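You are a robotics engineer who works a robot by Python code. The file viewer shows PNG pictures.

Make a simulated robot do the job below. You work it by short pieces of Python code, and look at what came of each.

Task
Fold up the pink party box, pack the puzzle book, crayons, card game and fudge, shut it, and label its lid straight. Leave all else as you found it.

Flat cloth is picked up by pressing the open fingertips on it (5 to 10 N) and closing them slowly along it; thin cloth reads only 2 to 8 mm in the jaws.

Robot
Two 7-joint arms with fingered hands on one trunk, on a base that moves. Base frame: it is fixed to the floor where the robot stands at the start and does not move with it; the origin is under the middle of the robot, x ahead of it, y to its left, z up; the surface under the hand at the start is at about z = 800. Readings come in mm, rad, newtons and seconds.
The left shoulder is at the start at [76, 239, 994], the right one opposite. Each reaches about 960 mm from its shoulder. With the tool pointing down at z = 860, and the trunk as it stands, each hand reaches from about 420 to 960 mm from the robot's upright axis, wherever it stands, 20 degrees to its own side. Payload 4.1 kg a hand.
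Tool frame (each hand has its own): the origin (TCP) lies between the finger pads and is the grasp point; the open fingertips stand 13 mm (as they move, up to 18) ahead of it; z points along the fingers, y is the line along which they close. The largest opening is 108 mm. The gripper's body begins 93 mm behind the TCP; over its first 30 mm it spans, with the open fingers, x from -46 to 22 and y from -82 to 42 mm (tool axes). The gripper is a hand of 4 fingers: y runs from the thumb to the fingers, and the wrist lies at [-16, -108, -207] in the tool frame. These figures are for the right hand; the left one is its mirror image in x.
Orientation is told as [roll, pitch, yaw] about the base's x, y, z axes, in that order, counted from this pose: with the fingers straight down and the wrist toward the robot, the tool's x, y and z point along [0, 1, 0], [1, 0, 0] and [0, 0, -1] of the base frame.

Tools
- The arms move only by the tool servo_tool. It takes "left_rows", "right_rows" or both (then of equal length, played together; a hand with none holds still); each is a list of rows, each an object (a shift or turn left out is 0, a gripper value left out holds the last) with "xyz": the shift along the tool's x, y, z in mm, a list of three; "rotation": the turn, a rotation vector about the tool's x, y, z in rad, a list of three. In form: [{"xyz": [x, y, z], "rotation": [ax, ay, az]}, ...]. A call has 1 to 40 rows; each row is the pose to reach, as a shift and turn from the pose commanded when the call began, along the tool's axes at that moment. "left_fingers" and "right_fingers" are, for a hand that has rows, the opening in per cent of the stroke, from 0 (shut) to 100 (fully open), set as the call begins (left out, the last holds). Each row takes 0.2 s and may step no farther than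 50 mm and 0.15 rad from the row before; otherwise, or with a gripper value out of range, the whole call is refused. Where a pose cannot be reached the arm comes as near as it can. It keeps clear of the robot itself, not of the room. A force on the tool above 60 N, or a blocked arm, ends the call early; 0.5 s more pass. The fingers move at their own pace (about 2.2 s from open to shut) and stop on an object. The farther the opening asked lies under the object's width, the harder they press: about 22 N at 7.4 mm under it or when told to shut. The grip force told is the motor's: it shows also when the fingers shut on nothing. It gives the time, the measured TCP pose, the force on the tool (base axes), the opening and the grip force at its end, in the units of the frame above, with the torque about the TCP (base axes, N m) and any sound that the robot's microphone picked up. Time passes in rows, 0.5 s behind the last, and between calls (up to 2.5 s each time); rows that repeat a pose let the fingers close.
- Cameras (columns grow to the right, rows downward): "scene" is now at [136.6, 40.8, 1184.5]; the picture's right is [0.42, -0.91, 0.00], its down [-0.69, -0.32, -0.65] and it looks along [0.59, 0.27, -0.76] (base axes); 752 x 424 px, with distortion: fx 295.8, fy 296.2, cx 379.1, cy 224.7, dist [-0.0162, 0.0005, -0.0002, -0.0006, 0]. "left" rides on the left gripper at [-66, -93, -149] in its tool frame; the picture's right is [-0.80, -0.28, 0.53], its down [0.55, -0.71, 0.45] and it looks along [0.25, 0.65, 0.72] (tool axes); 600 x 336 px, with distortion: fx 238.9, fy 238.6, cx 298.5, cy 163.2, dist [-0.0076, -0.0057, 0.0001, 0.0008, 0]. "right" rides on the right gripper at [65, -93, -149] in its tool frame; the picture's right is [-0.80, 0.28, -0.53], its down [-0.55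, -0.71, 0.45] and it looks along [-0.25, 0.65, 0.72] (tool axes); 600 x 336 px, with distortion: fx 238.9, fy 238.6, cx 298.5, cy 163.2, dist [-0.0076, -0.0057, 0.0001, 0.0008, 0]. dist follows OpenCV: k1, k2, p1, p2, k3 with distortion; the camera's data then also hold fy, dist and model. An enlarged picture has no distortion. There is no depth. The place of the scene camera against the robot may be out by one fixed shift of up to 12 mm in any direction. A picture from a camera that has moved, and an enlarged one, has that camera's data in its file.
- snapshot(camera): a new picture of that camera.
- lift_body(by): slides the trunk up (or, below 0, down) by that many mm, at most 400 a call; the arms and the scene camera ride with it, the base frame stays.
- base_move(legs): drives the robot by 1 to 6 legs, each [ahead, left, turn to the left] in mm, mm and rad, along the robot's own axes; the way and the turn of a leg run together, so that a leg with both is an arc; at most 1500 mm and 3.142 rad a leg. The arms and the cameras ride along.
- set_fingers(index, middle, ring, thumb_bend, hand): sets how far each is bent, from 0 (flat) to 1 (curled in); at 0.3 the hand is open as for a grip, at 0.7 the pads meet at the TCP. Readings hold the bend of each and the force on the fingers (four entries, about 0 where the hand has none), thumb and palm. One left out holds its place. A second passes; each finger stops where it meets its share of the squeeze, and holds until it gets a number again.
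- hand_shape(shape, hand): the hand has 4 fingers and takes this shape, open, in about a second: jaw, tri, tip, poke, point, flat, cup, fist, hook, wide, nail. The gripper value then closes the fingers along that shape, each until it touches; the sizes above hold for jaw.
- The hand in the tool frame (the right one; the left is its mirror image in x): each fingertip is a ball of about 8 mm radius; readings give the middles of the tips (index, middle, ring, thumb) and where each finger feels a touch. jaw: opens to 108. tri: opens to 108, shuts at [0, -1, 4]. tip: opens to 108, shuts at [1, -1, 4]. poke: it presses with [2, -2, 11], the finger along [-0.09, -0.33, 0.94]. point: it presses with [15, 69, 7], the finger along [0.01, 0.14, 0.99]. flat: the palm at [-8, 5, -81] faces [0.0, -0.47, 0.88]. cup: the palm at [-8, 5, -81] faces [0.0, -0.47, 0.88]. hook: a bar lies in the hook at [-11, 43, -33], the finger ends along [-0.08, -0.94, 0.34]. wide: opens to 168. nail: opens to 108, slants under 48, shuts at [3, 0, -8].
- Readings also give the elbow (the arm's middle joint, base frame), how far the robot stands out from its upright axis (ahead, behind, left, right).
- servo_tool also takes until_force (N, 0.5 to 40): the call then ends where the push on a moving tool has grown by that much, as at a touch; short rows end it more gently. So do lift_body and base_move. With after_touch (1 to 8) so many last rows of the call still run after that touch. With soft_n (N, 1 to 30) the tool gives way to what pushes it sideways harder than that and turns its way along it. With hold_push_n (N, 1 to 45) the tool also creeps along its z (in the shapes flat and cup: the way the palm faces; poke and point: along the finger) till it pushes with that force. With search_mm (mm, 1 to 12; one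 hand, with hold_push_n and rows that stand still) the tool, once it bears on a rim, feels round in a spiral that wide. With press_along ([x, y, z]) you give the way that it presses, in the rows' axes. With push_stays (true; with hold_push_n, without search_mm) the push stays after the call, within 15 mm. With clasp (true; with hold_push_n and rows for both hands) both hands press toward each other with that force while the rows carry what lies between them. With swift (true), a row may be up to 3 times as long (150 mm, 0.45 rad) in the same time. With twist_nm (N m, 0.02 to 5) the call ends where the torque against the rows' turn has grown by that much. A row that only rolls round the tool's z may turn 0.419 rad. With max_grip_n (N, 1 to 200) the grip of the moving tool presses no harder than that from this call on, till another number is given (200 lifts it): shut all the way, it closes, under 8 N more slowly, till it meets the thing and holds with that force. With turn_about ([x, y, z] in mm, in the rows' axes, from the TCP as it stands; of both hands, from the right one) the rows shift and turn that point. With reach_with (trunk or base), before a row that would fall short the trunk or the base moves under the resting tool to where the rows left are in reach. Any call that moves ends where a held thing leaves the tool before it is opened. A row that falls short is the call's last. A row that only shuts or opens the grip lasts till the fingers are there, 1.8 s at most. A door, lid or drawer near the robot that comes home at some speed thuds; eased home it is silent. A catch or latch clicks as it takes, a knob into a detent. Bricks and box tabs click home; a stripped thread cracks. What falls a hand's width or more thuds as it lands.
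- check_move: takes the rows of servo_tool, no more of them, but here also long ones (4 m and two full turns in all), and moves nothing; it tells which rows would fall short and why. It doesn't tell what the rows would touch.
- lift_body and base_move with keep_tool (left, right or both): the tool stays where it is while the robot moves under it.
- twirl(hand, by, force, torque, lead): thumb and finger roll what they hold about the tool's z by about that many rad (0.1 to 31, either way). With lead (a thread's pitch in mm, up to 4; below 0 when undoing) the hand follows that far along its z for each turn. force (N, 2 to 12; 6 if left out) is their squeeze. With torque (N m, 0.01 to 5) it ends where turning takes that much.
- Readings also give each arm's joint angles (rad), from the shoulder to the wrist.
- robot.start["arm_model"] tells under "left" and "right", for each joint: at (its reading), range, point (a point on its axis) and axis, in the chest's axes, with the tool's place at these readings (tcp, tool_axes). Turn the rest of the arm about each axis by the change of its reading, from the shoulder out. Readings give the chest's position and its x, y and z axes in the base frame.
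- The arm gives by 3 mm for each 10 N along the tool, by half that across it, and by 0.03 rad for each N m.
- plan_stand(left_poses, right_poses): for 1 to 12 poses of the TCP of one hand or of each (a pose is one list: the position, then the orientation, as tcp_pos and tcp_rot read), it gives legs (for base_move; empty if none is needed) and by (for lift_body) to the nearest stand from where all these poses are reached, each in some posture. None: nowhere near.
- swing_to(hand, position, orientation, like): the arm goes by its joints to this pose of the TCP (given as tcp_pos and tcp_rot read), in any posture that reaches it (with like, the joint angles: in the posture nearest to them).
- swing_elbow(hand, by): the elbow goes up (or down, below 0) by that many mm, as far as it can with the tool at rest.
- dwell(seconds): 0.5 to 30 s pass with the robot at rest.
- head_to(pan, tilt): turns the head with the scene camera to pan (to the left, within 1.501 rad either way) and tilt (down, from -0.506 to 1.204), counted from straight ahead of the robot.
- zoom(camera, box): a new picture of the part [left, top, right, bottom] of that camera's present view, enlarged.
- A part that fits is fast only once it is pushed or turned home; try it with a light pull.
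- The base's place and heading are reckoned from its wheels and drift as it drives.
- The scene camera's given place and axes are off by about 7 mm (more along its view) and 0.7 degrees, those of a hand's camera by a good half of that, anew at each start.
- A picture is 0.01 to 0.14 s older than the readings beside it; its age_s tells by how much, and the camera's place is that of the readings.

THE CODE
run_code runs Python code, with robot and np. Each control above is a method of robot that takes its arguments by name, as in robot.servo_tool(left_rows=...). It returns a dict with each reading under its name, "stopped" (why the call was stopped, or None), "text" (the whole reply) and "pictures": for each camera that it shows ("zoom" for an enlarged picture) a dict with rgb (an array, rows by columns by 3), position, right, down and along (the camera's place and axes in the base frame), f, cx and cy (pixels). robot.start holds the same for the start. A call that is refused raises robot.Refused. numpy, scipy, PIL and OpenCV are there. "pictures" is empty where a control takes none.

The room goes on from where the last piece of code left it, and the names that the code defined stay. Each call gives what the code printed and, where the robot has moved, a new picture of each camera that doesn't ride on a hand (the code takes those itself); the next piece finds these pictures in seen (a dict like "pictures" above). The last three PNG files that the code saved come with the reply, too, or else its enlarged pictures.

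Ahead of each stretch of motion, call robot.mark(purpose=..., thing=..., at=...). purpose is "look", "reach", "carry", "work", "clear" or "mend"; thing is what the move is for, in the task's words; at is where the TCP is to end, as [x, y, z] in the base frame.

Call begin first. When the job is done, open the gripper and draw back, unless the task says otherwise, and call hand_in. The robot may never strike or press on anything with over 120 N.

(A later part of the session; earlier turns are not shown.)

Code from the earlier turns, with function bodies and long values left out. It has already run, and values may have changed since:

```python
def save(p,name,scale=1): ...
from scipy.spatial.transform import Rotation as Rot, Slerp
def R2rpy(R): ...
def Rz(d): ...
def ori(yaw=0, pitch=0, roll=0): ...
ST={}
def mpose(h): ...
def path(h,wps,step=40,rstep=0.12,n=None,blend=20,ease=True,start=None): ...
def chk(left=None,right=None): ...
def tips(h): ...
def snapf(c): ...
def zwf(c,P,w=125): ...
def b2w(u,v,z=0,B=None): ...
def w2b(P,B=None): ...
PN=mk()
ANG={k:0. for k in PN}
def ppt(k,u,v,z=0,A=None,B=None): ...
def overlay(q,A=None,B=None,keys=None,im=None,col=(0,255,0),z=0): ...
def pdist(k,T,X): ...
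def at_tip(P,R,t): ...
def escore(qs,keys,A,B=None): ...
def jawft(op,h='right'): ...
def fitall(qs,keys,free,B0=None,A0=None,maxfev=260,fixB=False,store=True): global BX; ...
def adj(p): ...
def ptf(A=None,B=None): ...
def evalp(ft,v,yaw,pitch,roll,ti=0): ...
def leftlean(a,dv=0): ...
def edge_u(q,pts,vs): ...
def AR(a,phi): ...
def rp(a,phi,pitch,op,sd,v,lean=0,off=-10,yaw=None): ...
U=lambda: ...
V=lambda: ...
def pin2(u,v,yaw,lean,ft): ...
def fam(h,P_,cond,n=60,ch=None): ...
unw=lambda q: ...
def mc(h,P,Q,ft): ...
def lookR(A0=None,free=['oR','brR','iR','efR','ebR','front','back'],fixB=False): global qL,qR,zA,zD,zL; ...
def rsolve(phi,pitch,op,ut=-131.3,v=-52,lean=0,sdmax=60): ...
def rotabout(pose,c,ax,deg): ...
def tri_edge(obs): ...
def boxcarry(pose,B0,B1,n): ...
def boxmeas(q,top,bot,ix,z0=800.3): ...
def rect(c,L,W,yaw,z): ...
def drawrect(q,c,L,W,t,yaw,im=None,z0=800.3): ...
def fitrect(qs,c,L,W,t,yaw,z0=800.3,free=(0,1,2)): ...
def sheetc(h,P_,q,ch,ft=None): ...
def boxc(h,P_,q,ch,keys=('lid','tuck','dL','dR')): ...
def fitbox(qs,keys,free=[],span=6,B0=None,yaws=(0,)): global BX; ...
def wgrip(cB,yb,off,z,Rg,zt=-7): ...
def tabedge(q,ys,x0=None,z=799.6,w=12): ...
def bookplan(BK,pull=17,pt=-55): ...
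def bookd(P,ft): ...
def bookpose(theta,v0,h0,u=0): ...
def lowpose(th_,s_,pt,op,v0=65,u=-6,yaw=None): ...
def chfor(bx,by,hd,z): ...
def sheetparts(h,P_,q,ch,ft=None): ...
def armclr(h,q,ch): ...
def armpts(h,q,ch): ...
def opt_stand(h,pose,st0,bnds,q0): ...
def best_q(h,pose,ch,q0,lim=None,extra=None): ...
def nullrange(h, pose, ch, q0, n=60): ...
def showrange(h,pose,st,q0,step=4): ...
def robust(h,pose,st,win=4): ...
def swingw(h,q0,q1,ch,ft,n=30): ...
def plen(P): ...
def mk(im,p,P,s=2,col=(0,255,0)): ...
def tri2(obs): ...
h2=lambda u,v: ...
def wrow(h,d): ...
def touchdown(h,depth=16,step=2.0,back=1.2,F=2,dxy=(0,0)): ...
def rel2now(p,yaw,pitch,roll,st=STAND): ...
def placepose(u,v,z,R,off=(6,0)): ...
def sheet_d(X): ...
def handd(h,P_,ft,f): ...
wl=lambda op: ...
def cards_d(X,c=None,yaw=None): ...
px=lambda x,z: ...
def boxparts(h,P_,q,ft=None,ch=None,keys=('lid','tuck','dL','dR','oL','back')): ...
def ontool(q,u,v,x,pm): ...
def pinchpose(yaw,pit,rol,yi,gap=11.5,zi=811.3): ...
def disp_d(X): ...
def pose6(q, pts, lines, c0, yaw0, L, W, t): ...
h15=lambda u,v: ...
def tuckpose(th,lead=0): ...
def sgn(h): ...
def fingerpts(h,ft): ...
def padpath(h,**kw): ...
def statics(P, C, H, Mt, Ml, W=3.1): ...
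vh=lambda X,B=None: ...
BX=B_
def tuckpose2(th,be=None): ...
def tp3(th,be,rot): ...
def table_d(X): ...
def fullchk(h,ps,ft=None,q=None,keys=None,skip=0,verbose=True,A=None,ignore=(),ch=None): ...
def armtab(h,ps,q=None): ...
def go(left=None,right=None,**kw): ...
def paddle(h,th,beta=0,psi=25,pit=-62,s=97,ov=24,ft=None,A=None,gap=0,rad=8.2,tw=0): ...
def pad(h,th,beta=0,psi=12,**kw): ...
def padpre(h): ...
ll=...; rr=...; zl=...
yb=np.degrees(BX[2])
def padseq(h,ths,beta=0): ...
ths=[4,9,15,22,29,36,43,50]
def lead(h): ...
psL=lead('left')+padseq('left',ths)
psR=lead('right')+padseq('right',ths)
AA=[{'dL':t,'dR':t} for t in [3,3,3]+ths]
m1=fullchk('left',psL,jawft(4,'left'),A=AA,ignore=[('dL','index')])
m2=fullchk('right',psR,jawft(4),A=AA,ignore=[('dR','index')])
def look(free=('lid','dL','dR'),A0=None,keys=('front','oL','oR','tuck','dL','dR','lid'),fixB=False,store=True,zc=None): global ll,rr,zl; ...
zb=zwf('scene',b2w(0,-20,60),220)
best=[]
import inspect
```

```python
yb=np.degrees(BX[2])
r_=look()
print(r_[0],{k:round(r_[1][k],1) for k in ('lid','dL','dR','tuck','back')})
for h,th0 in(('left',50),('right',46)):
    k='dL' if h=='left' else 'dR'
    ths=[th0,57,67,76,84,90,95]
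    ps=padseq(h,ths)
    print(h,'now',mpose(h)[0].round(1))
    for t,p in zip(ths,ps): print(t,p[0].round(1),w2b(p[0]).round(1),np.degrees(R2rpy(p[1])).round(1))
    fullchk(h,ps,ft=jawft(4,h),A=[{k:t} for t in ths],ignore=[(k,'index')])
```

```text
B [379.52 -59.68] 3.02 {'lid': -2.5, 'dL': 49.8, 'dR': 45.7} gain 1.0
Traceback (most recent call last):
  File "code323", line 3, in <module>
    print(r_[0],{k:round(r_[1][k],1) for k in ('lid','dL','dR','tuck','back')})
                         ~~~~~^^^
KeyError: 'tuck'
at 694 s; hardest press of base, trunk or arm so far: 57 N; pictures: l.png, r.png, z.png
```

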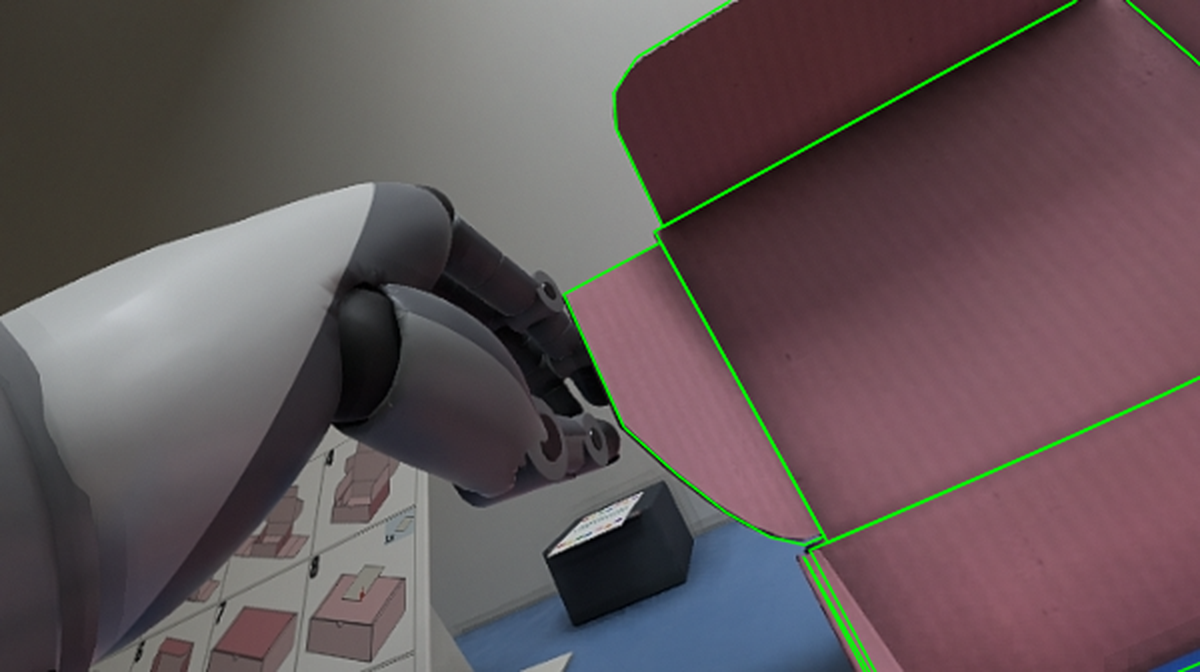

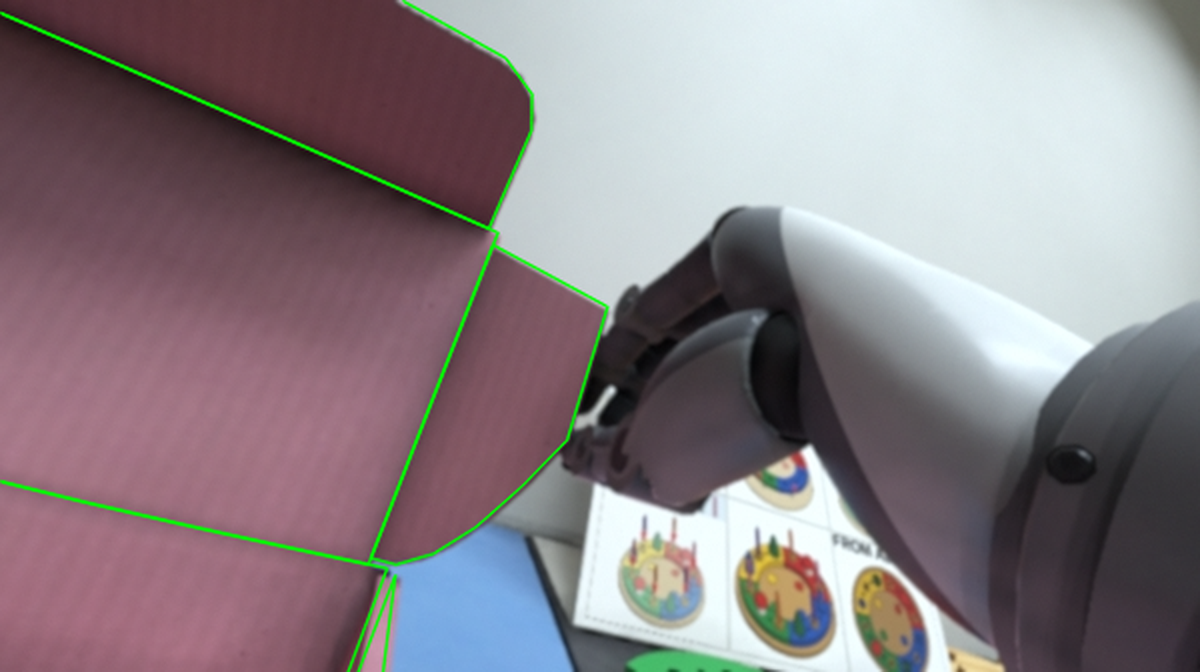

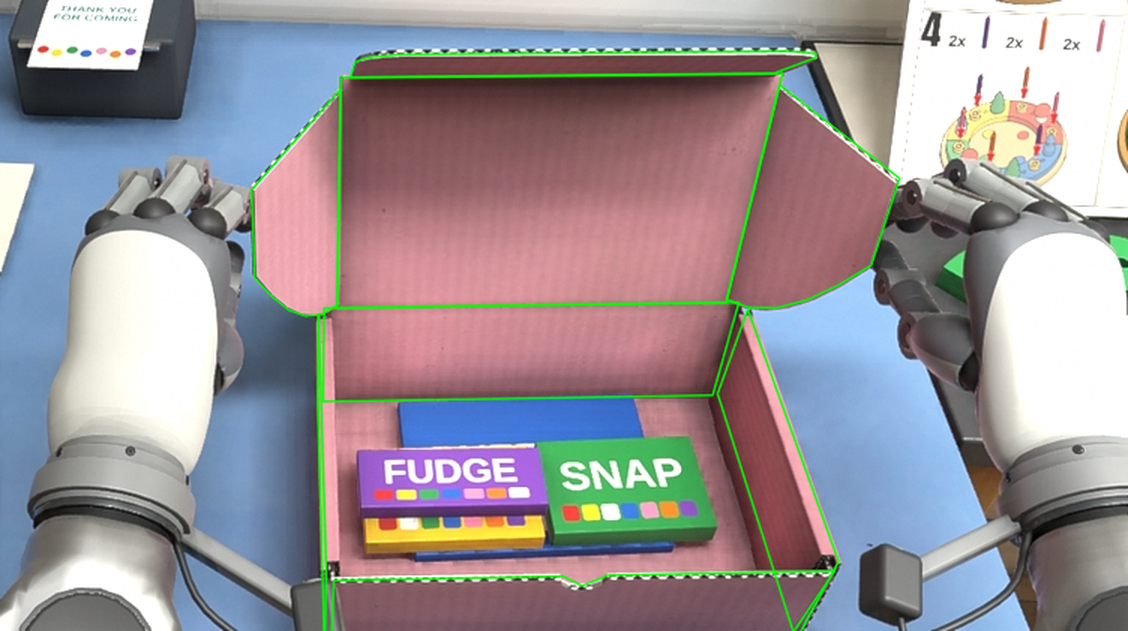

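```python
for h,th0 in(('left',50),('right',46)):
    k='dL' if h=='left' else 'dR'
    ths=[th0,57,67,76,84,90,95]
    ps=padseq(h,ths)
    print(h,'now',mpose(h)[0].round(1))
    for t,p in zip(ths,ps): print(t,p[0].round(1),np.array(w2b(p[0])).round(1),np.degrees(R2rpy(p[1])).round(1))
    fullchk(h,ps,ft=jawft(4,h),A=[{k:t} for t in ths],ignore=[(k,'index')])
    for b in (10,20,30,35):
        p=pad(h,94,b); print(b,p[0].round(1),np.array(w2b(p[0])).round(1)); fullchk(h,[p],ft=jawft(4,h),A={k:94,'lid':ANG['lid']+b},ignore=[(k,'index')])
print(ST['text'][-1800:] if 'text' in ST else ST.keys())
```

```text
left now [429.2 112.2 961.6]
50 [426.7 112.4 962.3] [169.4  56.2 158.8] [-10.7 -61.3   5.1]
57 [422.2 105.6 963. ] [162.8  51.3 159.5] [-10.7 -61.3   5.3]
67 [417.1  94.9 963.7] [152.4  45.7 160.2] [-10.7 -61.3   5.6]
76 [414.2  84.8 964.2] [142.4  42.3 160.7] [-10.7 -61.3   5.9]
84 [413.1  76.2 964.4] [134.   40.7 160.9] [-10.7 -61.3   6.2]
90 [413.4  71.1 964.4] [128.9  40.7 160.9] [-10.7 -61.3   6.4]
95 [414.2  67.1 964.4] [124.8  41.3 160.9] [-10.7 -61.3   6.6]
   left 7 err 0.002 mg 0.37 [(6, 'dL', 'thumb_tip', 0), (38, 'lid', 'index_tip', 6), (60, 'table', 'fore', 0), (64, 'oL', 'thumb_tip', 6), (64, 'tuck', 'index', 6)] q [ 0.8   0.55 -1.53  1.96 -0.92 -1.61  1.84]
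10 [395.3  66.7 953.5] [125.3  22.4 150. ]
   left 1 err 0.0 mg 0.34 [(8, 'dL', 'thumb_tip', 0), (41, 'lid', 'index_tip', 0), (53, 'oL', 'thumb_tip', 0), (54, 'iL', 'thumb_tip', 0), (64, 'table', 'fore', 0)] q [ 0.77  0.55 -1.56  1.97 -0.96 -1.64  1.84]
20 [378.8  65.5 939.5] [125.1   5.9 136. ]
   left 1 err 0.0 mg 0.32 [(8, 'dL', 'thumb_tip', 0), (39, 'oL', 'thumb_tip', 0), (40, 'iL', 'thumb_tip', 0), (44, 'lid', 'index_tip', 0), (59, 'tuck', 'index', 0)] q [ 0.74  0.53 -1.59  1.96 -1.   -1.66  1.84]
30 [365.   64.5 922.9] [124.8  -8.  119.4]
   left 1 err 0.001 mg 0.3 [(9, 'dL', 'thumb_tip', 0), (23, 'oL', 'thumb_tip', 0), (24, 'iL', 'thumb_tip', 0), (40, 'front', 'thumb', 0), (49, 'lid', 'index_tip', 0)] q [ 0.71  0.52 -1.61  1.95 -1.04 -1.67  1.86]
35 [359.2  64.1 913.7] [124.7 -13.7 110.2]
   left 1 err 0.0 mg 0.3 [(11, 'dL', 'thumb_tip', 0), (14, 'oL', 'thumb_tip', 0), (15, 'iL', 'thumb_tip', 0), (30, 'front', 'thumb', 0), (44, 'tuck', 'index', 0)] q [ 0.7   0.51 -1.63  1.93 -1.06 -1.68  1.87]
right now [ 444.6 -225.6  961.1]
46 [ 446.4 -227.2  961.2] [-170.8   58.   157.7] [ 22.3 -58.7 -16.7]
57 [ 437.8 -217.6  962.3] [-160.7   49.9  158.8] [ 22.3 -58.7 -17. ]
67 [ 431.7 -207.5  963. ] [-150.4   44.3  159.5] [ 22.3 -58.7 -17.4]
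76 [ 427.8 -197.7  963.5] [-140.3   40.9  160. ] [ 22.3 -58.7 -17.7]
84 [ 425.9 -189.4  963.7] [-132.    39.4  160.2] [ 22.3 -58.7 -17.9]
90 [ 425.6 -184.3  963.7] [-126.9   39.4  160.2] [ 22.3 -58.7 -18.1]
95 [ 426.  -180.2  963.7] [-122.8   40.   160.2] [ 22.3 -58.7 -18.3]
   right 7 err 0.002 mg 0.38 [(2, 'dR', 'thumb_tip', 3), (38, 'lid', 'index_tip', 6), (64, 'iR', 'thumb_tip', 6), (64, 'oR', 'thumb_tip', 6), (64, 'tuck', 'index', 6)] q [ 0.48  1.08 -1.24  2.1  -1.01 -1.3   2.17]
10 [ 407.1 -181.8  952.8] [-123.4   21.2  149.3]
   right 1 err 0.001 mg 0.37 [(5, 'dR', 'thumb_tip', 0), (41, 'lid', 'index_tip', 0), (53, 'iR', 'thumb_tip', 0), (53, 'oR', 'thumb_tip', 0), (62, 'table', 'fore', 0)] q [ 0.44  1.08 -1.26  2.11 -1.06 -1.32  2.18]
20 [ 390.6 -182.4  938.8] [-123.1    4.6  135.3]
   right 1 err 0.001 mg 0.37 [(5, 'dR', 'thumb_tip', 0), (39, 'iR', 'thumb_tip', 0), (39, 'oR', 'thumb_tip', 0), (44, 'lid', 'index_tip', 0), (58, 'front', 'thumb', 0)] q [ 0.41  1.08 -1.28  2.11 -1.11 -1.34  2.2 ]
30 [ 376.8 -182.8  922.2] [-122.8   -9.2  118.7]
   right 1 err 0.002 mg 0.39 [(7, 'dR', 'thumb_tip', 0), (22, 'oR', 'thumb_tip', 0), (23, 'iR', 'thumb_tip', 0), (38, 'front', 'thumb', 0), (47, 'tuck', 'index', 0)] q [ 0.38  1.07 -1.3   2.09 -1.16 -1.35  2.22]
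35 [ 371. -183.  913.] [-122.7  -15.   109.5]
   right 1 err 0.0 mg 0.41 [(9, 'dR', 'thumb_tip', 0), (13, 'oR', 'thumb_tip', 0), (14, 'iR', 'thumb_tip', 0), (28, 'front', 'thumb', 0), (42, 'tuck', 'index', 0)] q [ 0.36  1.06 -1.31  2.08 -1.18 -1.36  2.23]
dict_keys(['stopped', 'time', 'left_tcp_pos', 'left_tcp_rot', 'left_contact_force', 'left_moment', 'left_width', 'left_finger_force', 'left_shape', 'left_bend', 'left_finger forces', 'left_fingertips', 'left_joint angles', 'left_elbow', 'right_tcp_pos', 'right_tcp_rot', 'right_contact_force', 'right_moment', 'right_width', 'right_finger_force', 'right_shape', 'right_bend', 'right_finger forces', 'right_fingertips', 'right_joint angles', 'right_elbow', 'trunk travel left (down, up)', 'robot x, y, heading', 'stands out', 'chest position', 'chest axes', 'head pan, tilt', 'arm_model', "left joints allow a turn about the tool's z of", "right joints allow a turn about the tool's z of", 'left_touch', 'stopped in row 5 (left hand)', 'left_mean force', 'left_still pressing with', 'right_mean force', 'right_touch', 'stopped in row 5 (right hand)', 'stopped in row 2 (left hand)', 'stopped in row 3 (left hand)', 'stops so far', 'stopped in row 6 (left hand)', 'stopped in row 4 (left hand)', 'stopped in row 3 (right hand)', 'right_still pressing with', 'heard', 'stopped in row 7 (right hand)', 'stopped in row 8 (left hand)', 'stopped in row 13 (left hand)', 'a touch in row 6; it went on from row 9', 'a touch in row 5; it went on from row 7', 'a touch in row 4; it went on from row 7', 'stopped in row 7 (left hand)', 'the right forearm leant on something, up to 60 N', 'hardest press of base, trunk or arm so far', 'the right forearm leant on something, up to 32 N'])
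at 694 s; hardest press of base, trunk or arm so far: 57 N; pictures: none, as the robot has not moved
```

```python
tl=np.r_[np.linspace(50,88,8)[1:],91.5,94]; tr=np.r_[np.linspace(46,88,8)[1:],91.5,94]
L=padseq('left',tl); R_=padseq('right',tr)
robot.mark(purpose='work',thing='dust flaps of the pink party box',at=R_[-1][0].round().tolist())
r=go(left=L,right=R_)
for h in('left','right'): print(h,ST[h+'_contact_force'],ST[h+'_finger forces'])
r_=look()
```

```text
t=696.0 stopped=None
 left: p=[413.3  68.2 964.1] rpy=[-10.  -61.5   6.1] F=[0.4, 1.6, -0.6] M=[-0.03, 0.01, 0.01] w=4.9 g=0.0 ff=[1.8, 0.1, 0.1, 0.0, 0.0, 0.1]
 right: p=[ 424.4 -179.2  961.3] rpy=[ 22.2 -59.  -17.9] F=[-0.6, -1.5, -0.8] M=[0.01, 0.01, 0.01] w=4.4 g=0.1 ff=[1.7, 0.1, 0.1, 0.0, 0.0, 0.0]
  >left_touch: [[-14.9, 9.3, 3.9], -, -, -]
  >right_touch: [[15.1, 8.8, 5.1], -, -, -]
left [0.4, 1.6, -0.6] [1.8, 0.1, 0.1, 0.0, 0.0, 0.1]
right [-0.6, -1.5, -0.8] [1.7, 0.1, 0.1, 0.0, 0.0, 0.0]
B [380.34 -58.86] 3.25 {'lid': -2.3, 'dL': 53.6, 'dR': 40.0} gain 1.03
at 696 s; hardest press of base, trunk or arm so far: 57 N; pictures: scene, l.png, r.png, z.png
```

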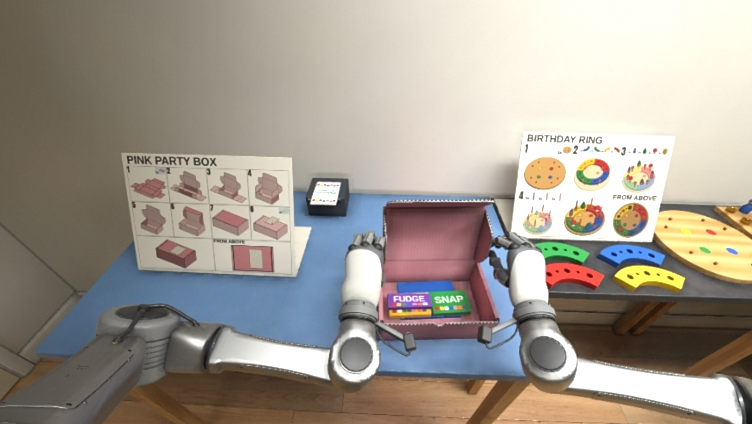

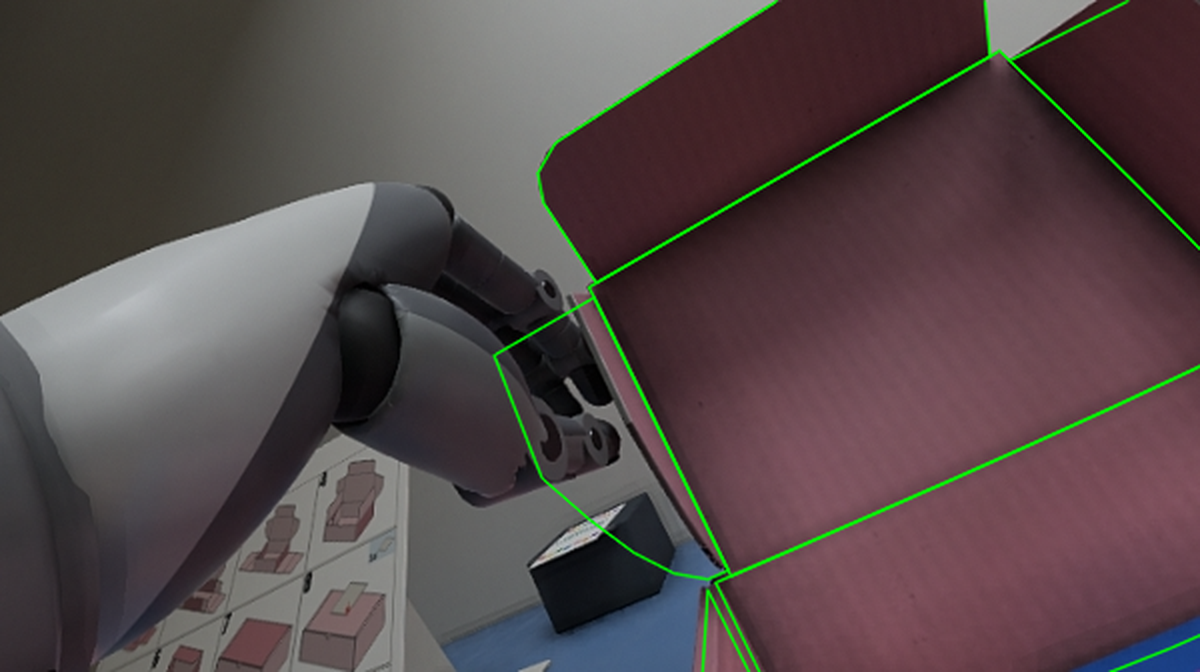

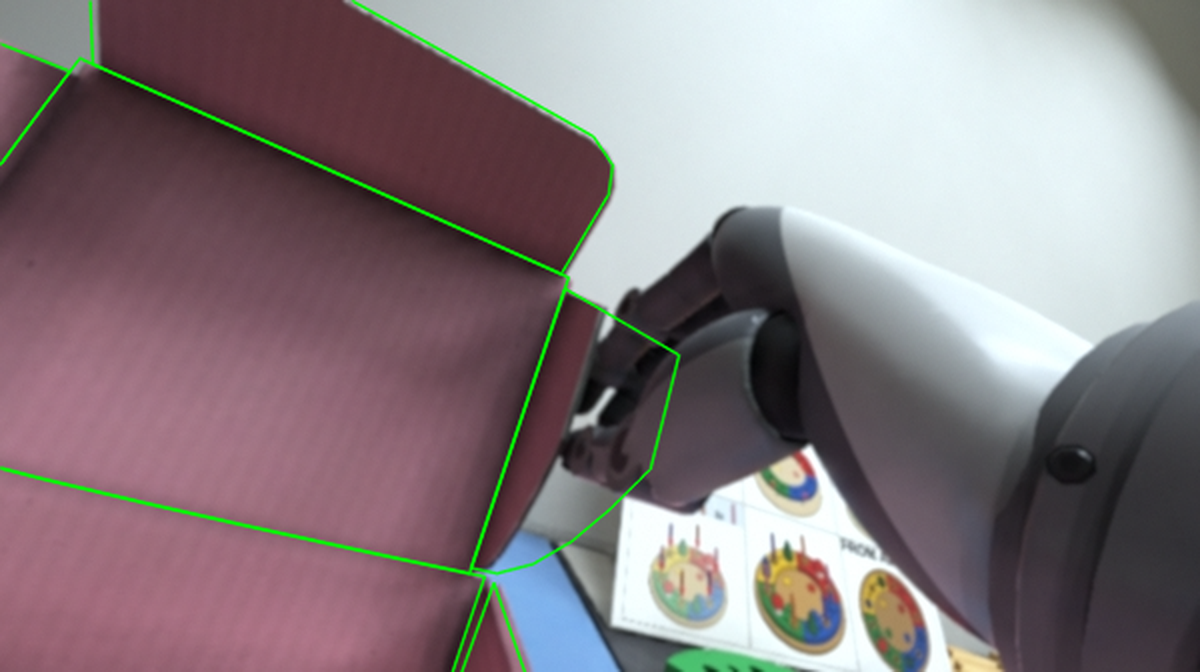

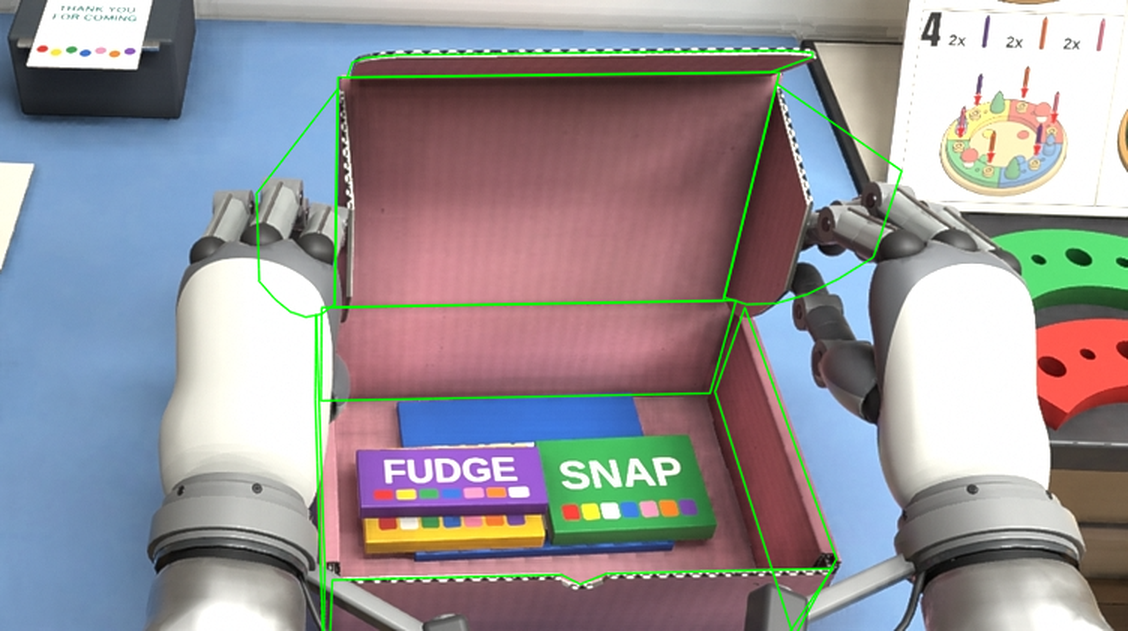

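```python
ANG['dL']=94;ANG['dR']=94
r_=look()
print(tips('left'),tips('right'))
```

```text
B [380.3  -58.83] 3.31 {'lid': -2.1, 'dL': 92.5, 'dR': 90.0} gain 1.062
[[421.11  59.89 971.17]
 [422.42  77.96 970.56]
 [418.74  95.58 970.27]
 [411.14  66.98 953.04]] [[ 433.31 -170.67  969.79]
 [ 434.6  -190.06  965.36]
 [ 430.63 -207.51  963.95]
 [ 420.93 -175.96  950.7 ]]
at 696 s; hardest press of base, trunk or arm so far: 57 N; pictures: l.png, r.png, z.png
```

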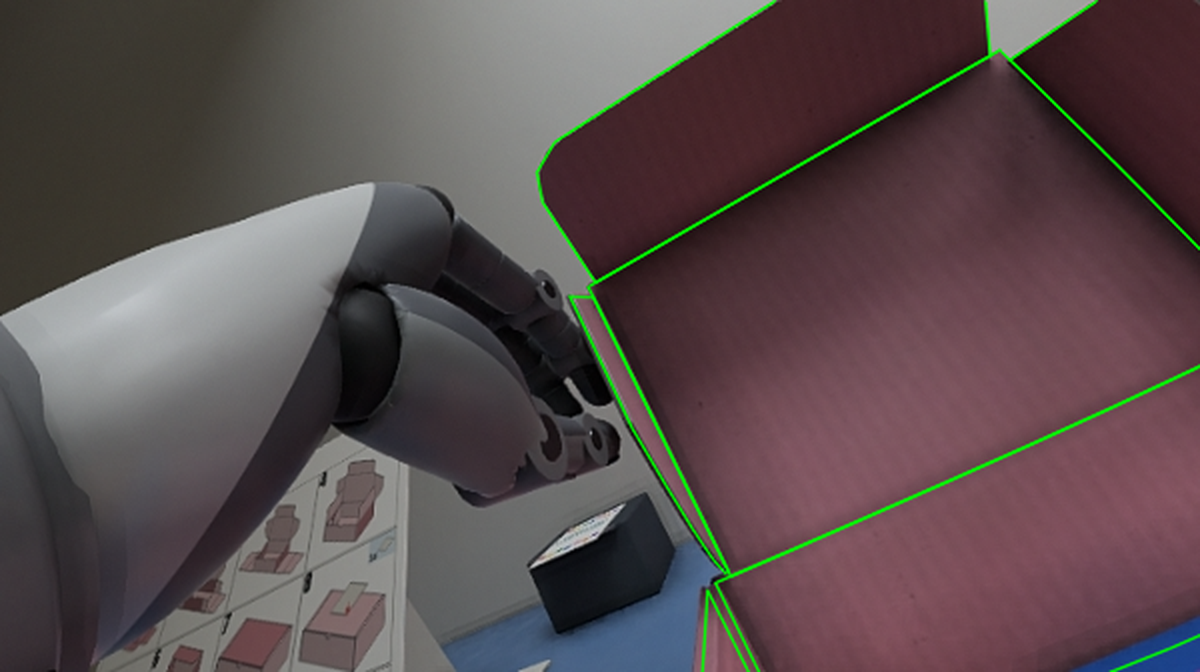

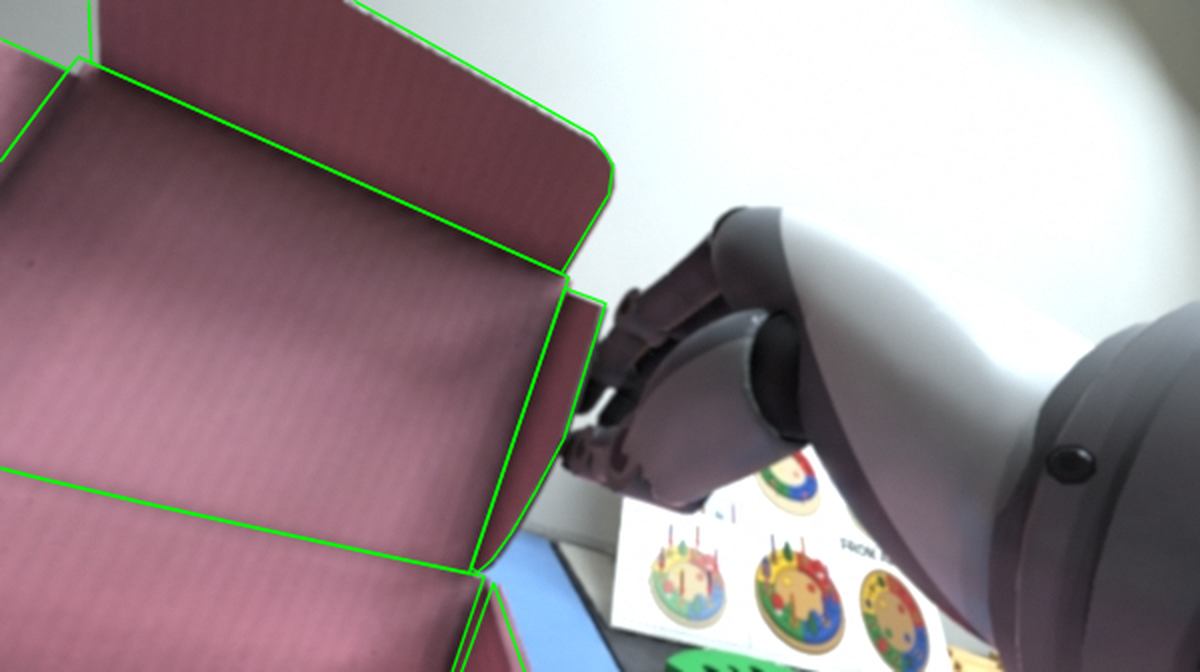

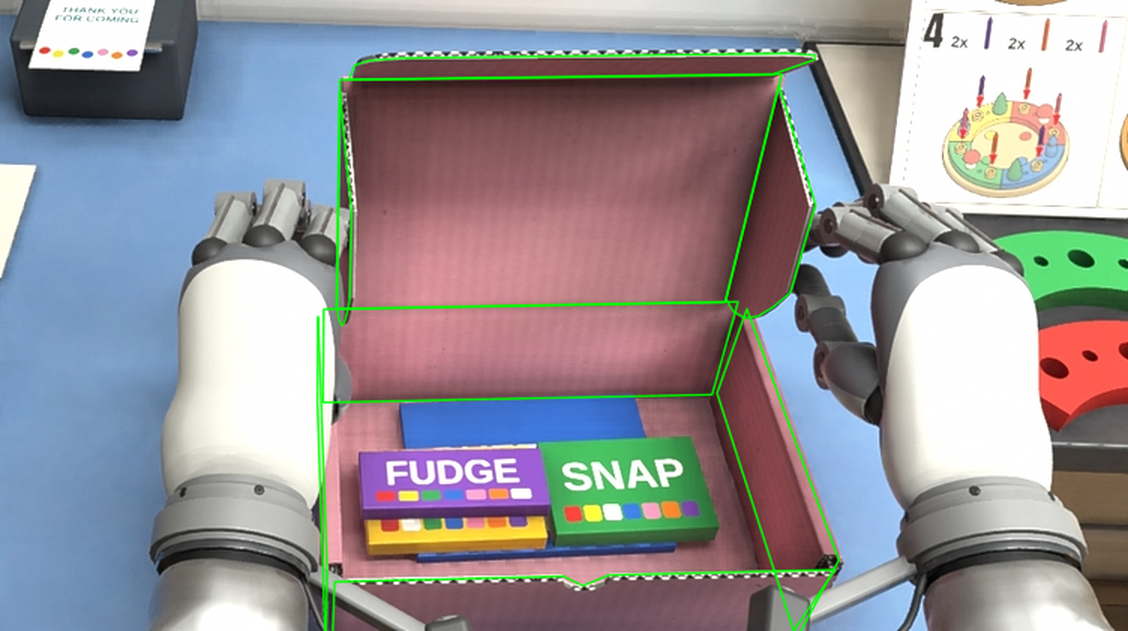

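```python
yb=np.degrees(BX[2])
H=ppt('back',0,153.6); print(H,w2b(H))
def hingerot(P_,b,du=0):
    Rr=Rot.from_rotvec(-U()*np.radians(b)).as_matrix(); return (H+Rr@(P_[0]-H)+U()*du,Rr@P_[1])
P0={h:mpose(h) for h in('left','right')}
DU={'left':-1.8,'right':3.8}
bs=[0,0.7,3,7,11.5,16,20.5,24.5,27,28,35,42,48,50]
for h in('left','right'):
    k='dL' if h=='left' else 'dR'
    ps=[hingerot(P0[h],b,DU[h]) for b in bs]
    fullchk(h,ps,ft=jawft(4,h),A=[{k:94,'lid':ANG['lid']+b} for b in bs],ignore=[(k,'index')])
    print(ps[-1][0].round(1),np.degrees(R2rpy(ps[-1][1])).round(1))
```

```text
[463.76 -53.99 878.59] [-0.   83.6  75.09]
   left 14 err 0.001 mg 0.0 [(-43, 'table', 'fore', 13), (-7, 'oL', 'thumb', 13), (0, 'iL', 'thumb', 13), (4, 'front', 'thumb', 11), (6, 'dL', 'thumb_tip', 13)] q [ 0.72  0.32 -1.69  1.13 -1.71 -1.98  2.25]
[363.5  63.5 900.4] [175.9 -68.5 179.7]
   right 14 err 0.001 mg 0.1 [(-38, 'table', 'wrist', 11), (-15, 'oR', 'thumb', 13), (-10, 'front', 'thumb', 12), (-9, 'iR', 'thumb', 13), (0, 'dR', 'thumb_tip', 0)] q [ 0.41  0.7  -1.26  1.25 -1.87 -1.87  2.77]
[ 377.5 -178.1  896.1] [ 157.6  -66.7 -148.6]
at 696 s; hardest press of base, trunk or arm so far: 57 N; pictures: none, as the robot has not moved
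```

```python
T0={h:tips(h)[0] for h in('left','right')}
TT={h:P0[h][1].T@(T0[h]-P0[h][0]) for h in T0}; print(TT)
def drag(h,b,dp=0,du=None,dyaw=0):
    du=DU[h] if du is None else du
    Rr=Rot.from_rotvec(-U()*np.radians(b)).as_matrix(); t=H+Rr@(T0[h]-H)+U()*du
    R=Rz(-sgn(h)*dyaw)@Rot.from_rotvec(U()*np.radians(dp)).as_matrix()@P0[h][1]
    return at_tip(t,R,TT[h])
for b,dp in((28,0),(35,0),(35,10),(42,15),(42,25),(50,25),(50,35),(55,35),(55,45)):
    print(b,dp)
    for h in('left','right'):
        k='dL' if h=='left' else 'dR'
        fullchk(h,[drag(h,b,dp)],ft=jawft(4,h),A={k:94,'lid':ANG['lid']+b},ignore=[(k,'index')])
```

```text
{'left': array([-8.5,  9.5,  4.2]), 'right': array([ 9.8, 10.3,  4.7])}
28 0
   left 1 err 0.0 mg 0.31 [(6, 'dL', 'thumb_tip', 0), (36, 'oL', 'thumb_tip', 0), (37, 'iL', 'thumb_tip', 0), (37, 'lid', 'index_tip', 0), (38, 'tuck', 'index', 0)] q [ 0.73  0.52 -1.6   1.96 -1.01 -1.67  1.84]
   right 1 err 0.0 mg 0.38 [(1, 'dR', 'thumb_tip', 0), (33, 'iR', 'thumb_tip', 0), (34, 'oR', 'thumb_tip', 0), (39, 'lid', 'index_tip', 0), (39, 'tuck', 'index', 0)] q [ 0.4   1.07 -1.29  2.1  -1.13 -1.35  2.2 ]
35 0
   left 1 err 0.0 mg 0.3 [(6, 'dL', 'thumb_tip', 0), (27, 'iL', 'thumb_tip', 0), (27, 'oL', 'thumb_tip', 0), (29, 'tuck', 'index', 0), (37, 'lid', 'index', 0)] q [ 0.72  0.52 -1.61  1.95 -1.03 -1.68  1.85]
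   right 1 err 0.0 mg 0.39 [(1, 'dR', 'thumb_tip', 0), (24, 'iR', 'thumb_tip', 0), (24, 'oR', 'thumb_tip', 0), (28, 'tuck', 'index', 0), (39, 'front', 'thumb', 0)] q [ 0.39  1.06 -1.3   2.09 -1.16 -1.35  2.21]
35 10
   left 1 err 0.0 mg 0.3 [(6, 'dL', 'thumb_tip', 0), (17, 'tuck', 'index', 0), (29, 'iL', 'thumb_tip', 0), (29, 'oL', 'thumb_tip', 0), (34, 'lid', 'index', 0)] q [ 0.72  0.52 -1.56  2.06 -0.85 -1.68  1.76]
   right 1 err 0.0 mg 0.27 [(1, 'dR', 'thumb_tip', 0), (16, 'tuck', 'index', 0), (26, 'iR', 'thumb_tip', 0), (26, 'oR', 'thumb_tip', 0), (36, 'lid', 'index', 0)] q [ 0.42  1.1  -1.3   2.21 -0.93 -1.33  2.08]
42 15
   left 1 err 0.001 mg 0.3 [(6, 'dL', 'thumb_tip', 0), (7, 'tuck', 'index', 0), (19, 'oL', 'thumb_tip', 0), (20, 'iL', 'thumb_tip', 0), (30, 'lid', 'index', 0)] q [ 0.7   0.52 -1.54  2.1  -0.77 -1.68  1.74]
   right 1 err 0.001 mg 0.23 [(1, 'dR', 'thumb_tip', 0), (4, 'tuck', 'index', 0), (17, 'iR', 'thumb_tip', 0), (17, 'oR', 'thumb_tip', 0), (32, 'lid', 'index', 0)] q [ 0.42  1.11 -1.3   2.25 -0.84 -1.32  2.03]
42 25
   left 1 err 0.0 mg 0.27 [(6, 'tuck', 'index', 0), (7, 'dL', 'thumb_tip', 0), (22, 'lid', 'index', 0), (22, 'oL', 'thumb_tip', 0), (23, 'iL', 'thumb_tip', 0)] q [ 0.71  0.52 -1.45  2.19 -0.56 -1.71  1.66]
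   right 1 err 0.0 mg 0.13 [(-1, 'tuck', 'palm', 0), (1, 'dR', 'thumb_tip', 0), (20, 'iR', 'thumb_tip', 0), (20, 'oR', 'thumb_tip', 0), (22, 'lid', 'index', 0)] q [ 0.48  1.14 -1.28  2.36 -0.57 -1.34  1.92]
50 25
   left 1 err 0.0 mg 0.28 [(6, 'dL', 'thumb_tip', 0), (6, 'tuck', 'index', 0), (9, 'oL', 'thumb_tip', 0), (11, 'iL', 'thumb_tip', 0), (13, 'lid', 'index', 0)] q [ 0.69  0.51 -1.47  2.17 -0.59 -1.7   1.68]
   right 1 err 0.0 mg 0.15 [(0, 'tuck', 'palm', 0), (1, 'dR', 'thumb', 0), (7, 'iR', 'thumb_tip', 0), (8, 'oR', 'thumb_tip', 0), (12, 'lid', 'index', 0)] q [ 0.45  1.13 -1.3   2.33 -0.61 -1.33  1.93]
50 35
   left 1 err 0.001 mg 0.24 [(3, 'lid', 'index', 0), (5, 'tuck', 'index', 0), (6, 'dL', 'thumb_tip', 0), (12, 'oL', 'thumb_tip', 0), (14, 'iL', 'thumb_tip', 0)] q [ 0.71  0.51 -1.38  2.24 -0.36 -1.74  1.63]
   right 1 err 0.0 mg 0.07 [(0, 'dR', 'thumb', 0), (0, 'lid', 'index', 0), (2, 'tuck', 'index', 0), (11, 'iR', 'thumb_tip', 0), (11, 'oR', 'thumb_tip', 0)] q [ 0.54  1.16 -1.28  2.41 -0.32 -1.36  1.85]
55 35
   left 1 err 0.001 mg 0.25 [(1, 'lid', 'index', 0), (4, 'oL', 'thumb_tip', 0), (5, 'tuck', 'index', 0), (6, 'dL', 'thumb_tip', 0), (6, 'iL', 'thumb_tip', 0)] q [ 0.7   0.51 -1.4   2.22 -0.37 -1.73  1.64]
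   right 1 err 0.0 mg 0.08 [(-3, 'lid', 'index', 0), (0, 'dR', 'thumb', 0), (2, 'tuck', 'index', 0), (3, 'iR', 'thumb_tip', 0), (3, 'oR', 'thumb_tip', 0)] q [ 0.52  1.16 -1.29  2.4  -0.35 -1.35  1.85]
55 45
   left 1 err 0.0 mg 0.21 [(-1, 'lid', 'index', 0), (6, 'dL', 'thumb_tip', 0), (7, 'oL', 'thumb_tip', 0), (9, 'iL', 'thumb_tip', 0), (10, 'tuck', 'index', 0)] q [ 0.72  0.5  -1.29  2.26 -0.13 -1.77  1.6 ]
   right 1 err 0.0 mg 0.04 [(-4, 'lid', 'index', 0), (-1, 'dR', 'thumb', 0), (2, 'tuck', 'thumb', 0), (6, 'iR', 'thumb_tip', 0), (7, 'oR', 'thumb_tip', 0)] q [ 0.63  1.18 -1.27  2.45 -0.05 -1.38  1.79]
at 696 s; hardest press of base, trunk or arm so far: 57 N; pictures: none, as the robot has not moved
```

```python
bs=[0,0.7,3,7,11.5,16,20.5,24.5,27,28]; fr=[0.6,1,1,1,1,1,1,1,1,1]
L=[drag('left',b,0,DU['left']*f) for b,f in zip(bs,fr)]; R_=[drag('right',b,0,DU['right']*f) for b,f in zip(bs,fr)]
lid0=ANG['lid']
robot.mark(purpose='work',thing='lid of the pink party box, dust flaps held in',at=R_[-1][0].round().tolist())
r=go(left=L,right=R_)
print(L[-1][0],R_[-1][0])
best=None
ANG['lid']=lid0+26; ANG['dL']=94; ANG['dR']=94
r_=look()
```

```text
t=699.1 stopped=None
 left: p=[373.8  65.  935.4] rpy=[ -9.9 -61.5   6.1] F=[-0.1, -0.1, -0.1] M=[-0.02, -0.02, 0.0] w=4.3 g=0.0 ff=[0.0, 0.0, 0.0, 0.1, 0.0, 0.0]
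 right: p=[ 386.1 -176.6  933.3] rpy=[ 22.1 -59.  -17.9] F=[-1.1, 0.2, 0.6] M=[-0.02, -0.03, -0.02] w=5.6 g=0.1 ff=[0.0, 0.0, 0.1, 0.0, 0.0, 0.0]
[374.22  64.13 936.37] [ 385.77 -177.63  933.19]
B [380.86 -58.71] 3.29 {'lid': 23.5, 'dL': 89.8, 'dR': 93.5} gain 1.052
at 699 s; hardest press of base, trunk or arm so far: 57 N; pictures: scene, l.png, r.png, z.png
```

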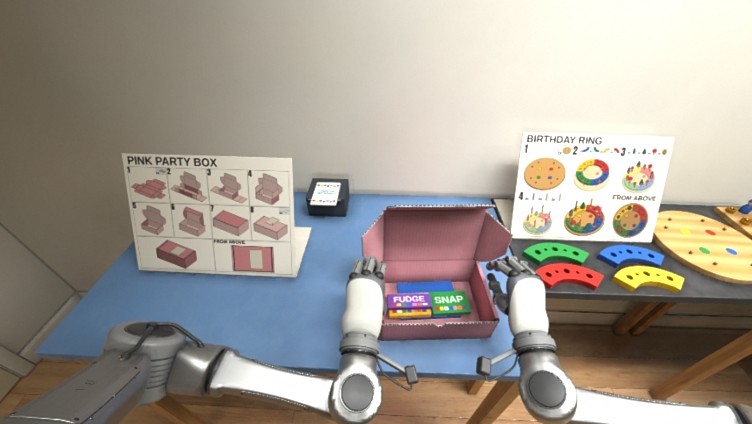

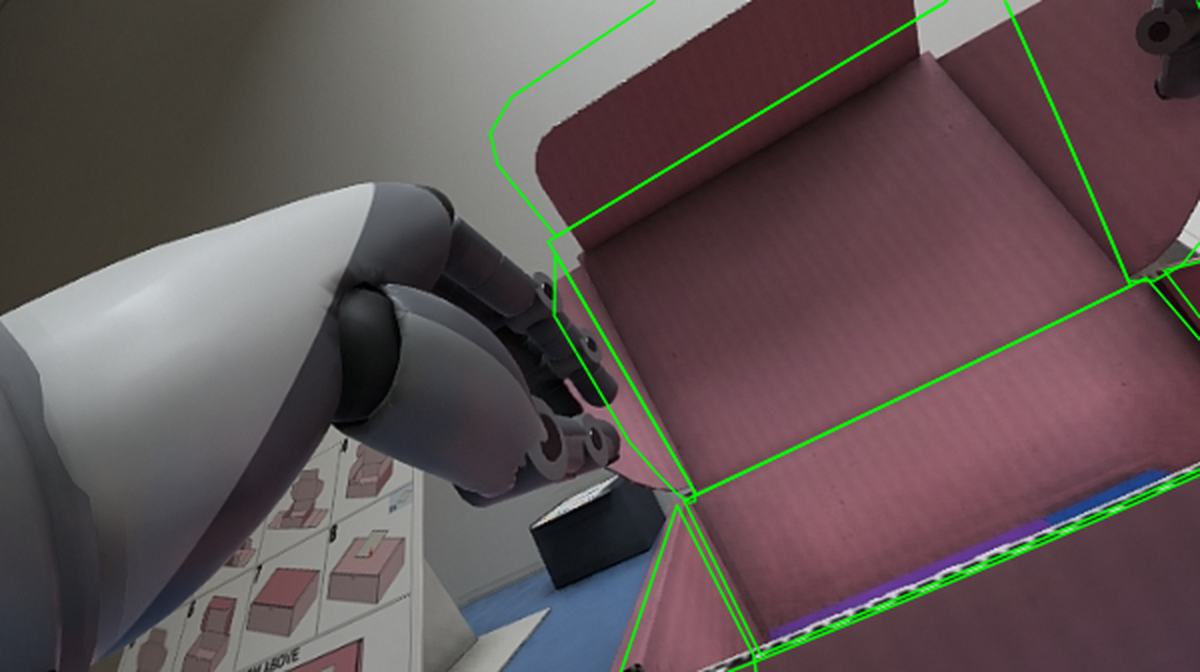

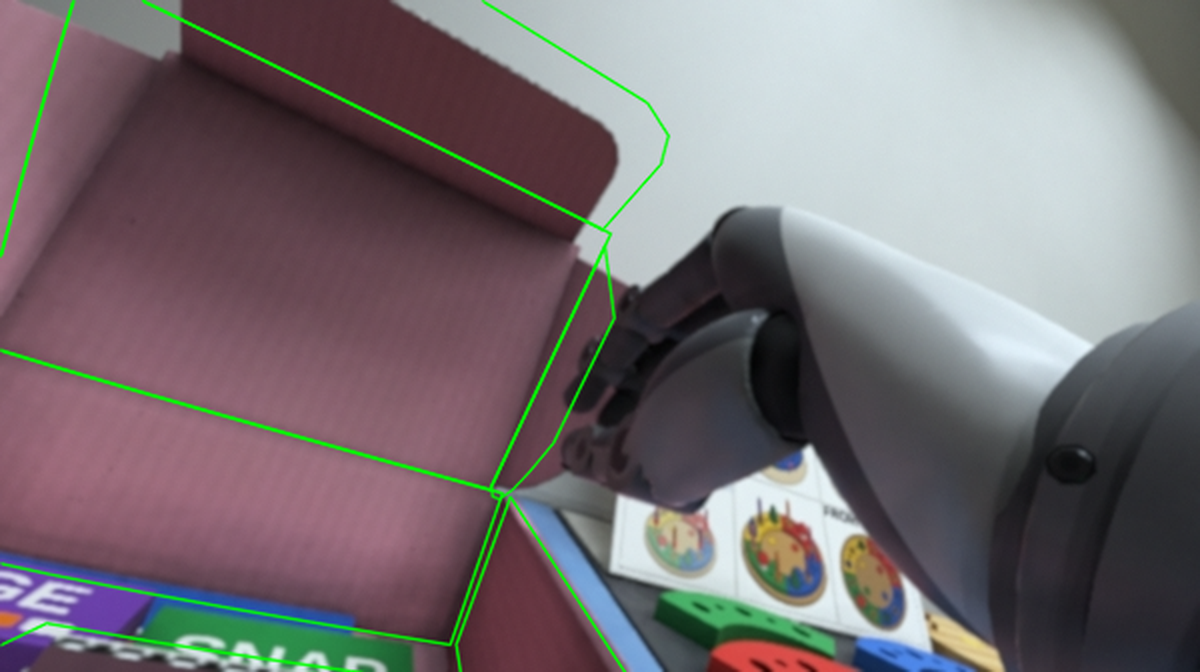

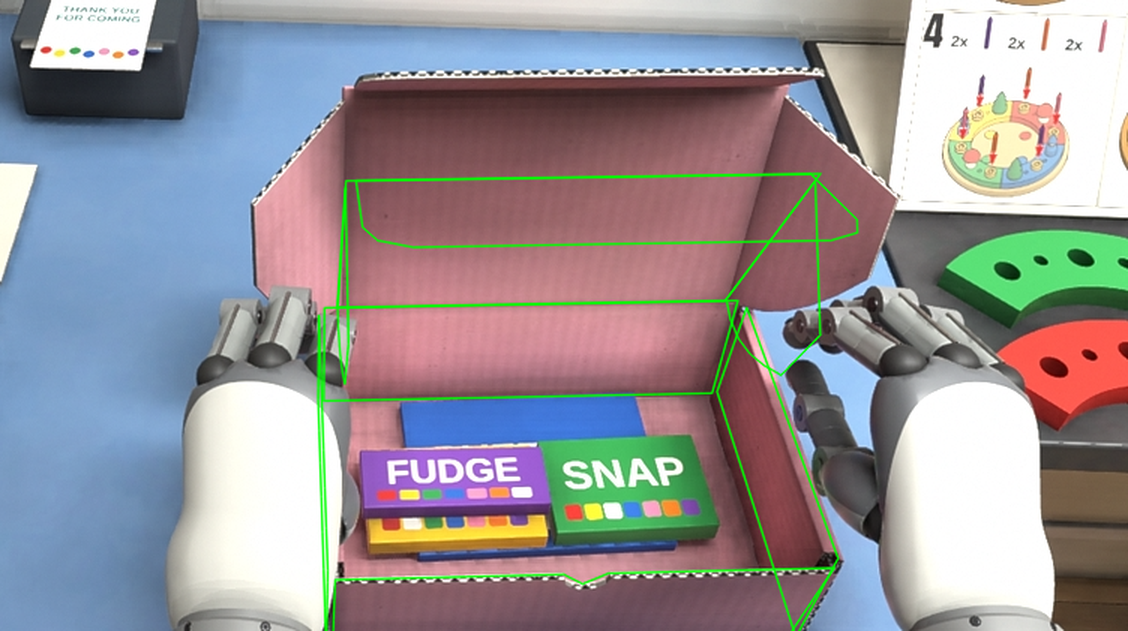

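```python
ANG['lid']=2; ANG['dL']=50; ANG['dR']=50
r_=look(free=('lid','dL','dR','tuck','back'))
print(r['text'])
a=zwf('scene',b2w(115,70,85),45); b=zwf('scene',b2w(-115,70,85),45)
from PIL import Image
print(a['rgb'].shape)
Image.fromarray(np.hstack([a['rgb'],b['rgb']])).save('corners.png')
```

```text
B [380.91 -59.4 ] 3.22 {'lid': 1.5, 'dL': 52.0, 'dR': 50.7, 'tuck': 50.6, 'back': 84.5} gain 1.07
time: 699.1
left_tcp_pos: [373.8, 65.0, 935.4]
left_tcp_rot: [-0.172, -1.073, 0.107]
left_contact_force: [-0.1, -0.1, -0.1]
left_moment: [-0.02, -0.02, 0.0]
left_width: 4.3
left_finger_force: 0.0
left_shape: jaw
left_bend: [0.69, 0.68, 0.68, 0.68]
left_finger forces: [0.0, 0.0, 0.0, 0.1, 0.0, 0.0]
left_fingertips: [[-8.5, 9.5, 4.2], [9.6, 10.5, 4.2], [27.0, 9.4, -0.3], [-0.4, -10.8, 3.4]]
left_joint angles: [0.738, 0.518, -1.609, 1.96, -1.018, -1.686, 1.834]
left_elbow: [166.9, 421.5, 962.4]
right_tcp_pos: [386.1, -176.6, 933.3]
right_tcp_rot: [0.385, -1.03, -0.312]
right_contact_force: [-1.1, 0.2, 0.6]
right_moment: [-0.02, -0.03, -0.02]
right_width: 5.6
right_finger_force: 0.1
right_shape: jaw
right_bend: [0.69, 0.68, 0.68, 0.68]
right_finger forces: [0.0, 0.0, 0.1, 0.0, 0.0, 0.0]
right_fingertips: [[9.8, 10.3, 4.7], [-10.1, 10.2, 5.7], [-27.4, 9.8, 0.9], [1.2, -11.3, 2.4]]
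right_joint angles: [0.4, 1.068, -1.295, 2.103, -1.138, -1.349, 2.204]
right_elbow: [51.1, -503.7, 1025.7]
left joints allow a turn about the tool's z of: [3.316, -1.571]
right joints allow a turn about the tool's z of: [2.269, -2.443]
trunk travel left (down, up): [-716.0, 224.0]
robot x, y, heading: [-164.8, 44.2, 0.024]
stands out: [564.0, 289.0, 439.0, 622.0]
chest position: [-159.9, 42.6, 1210.0]
chest axes: [[0.9997, 0.0241, -0.003], [-0.024, 0.9997, 0.0009], [0.003, -0.0009, 1.0]]
head pan, tilt: [0.002, 0.723]
hardest press of base, trunk or arm so far: 57 N
stops so far: 2, the hardest at 63 N
(421, 752, 3)
at 699 s; hardest press of base, trunk or arm so far: 57 N; pictures: r.png, z.png, corners.png
```

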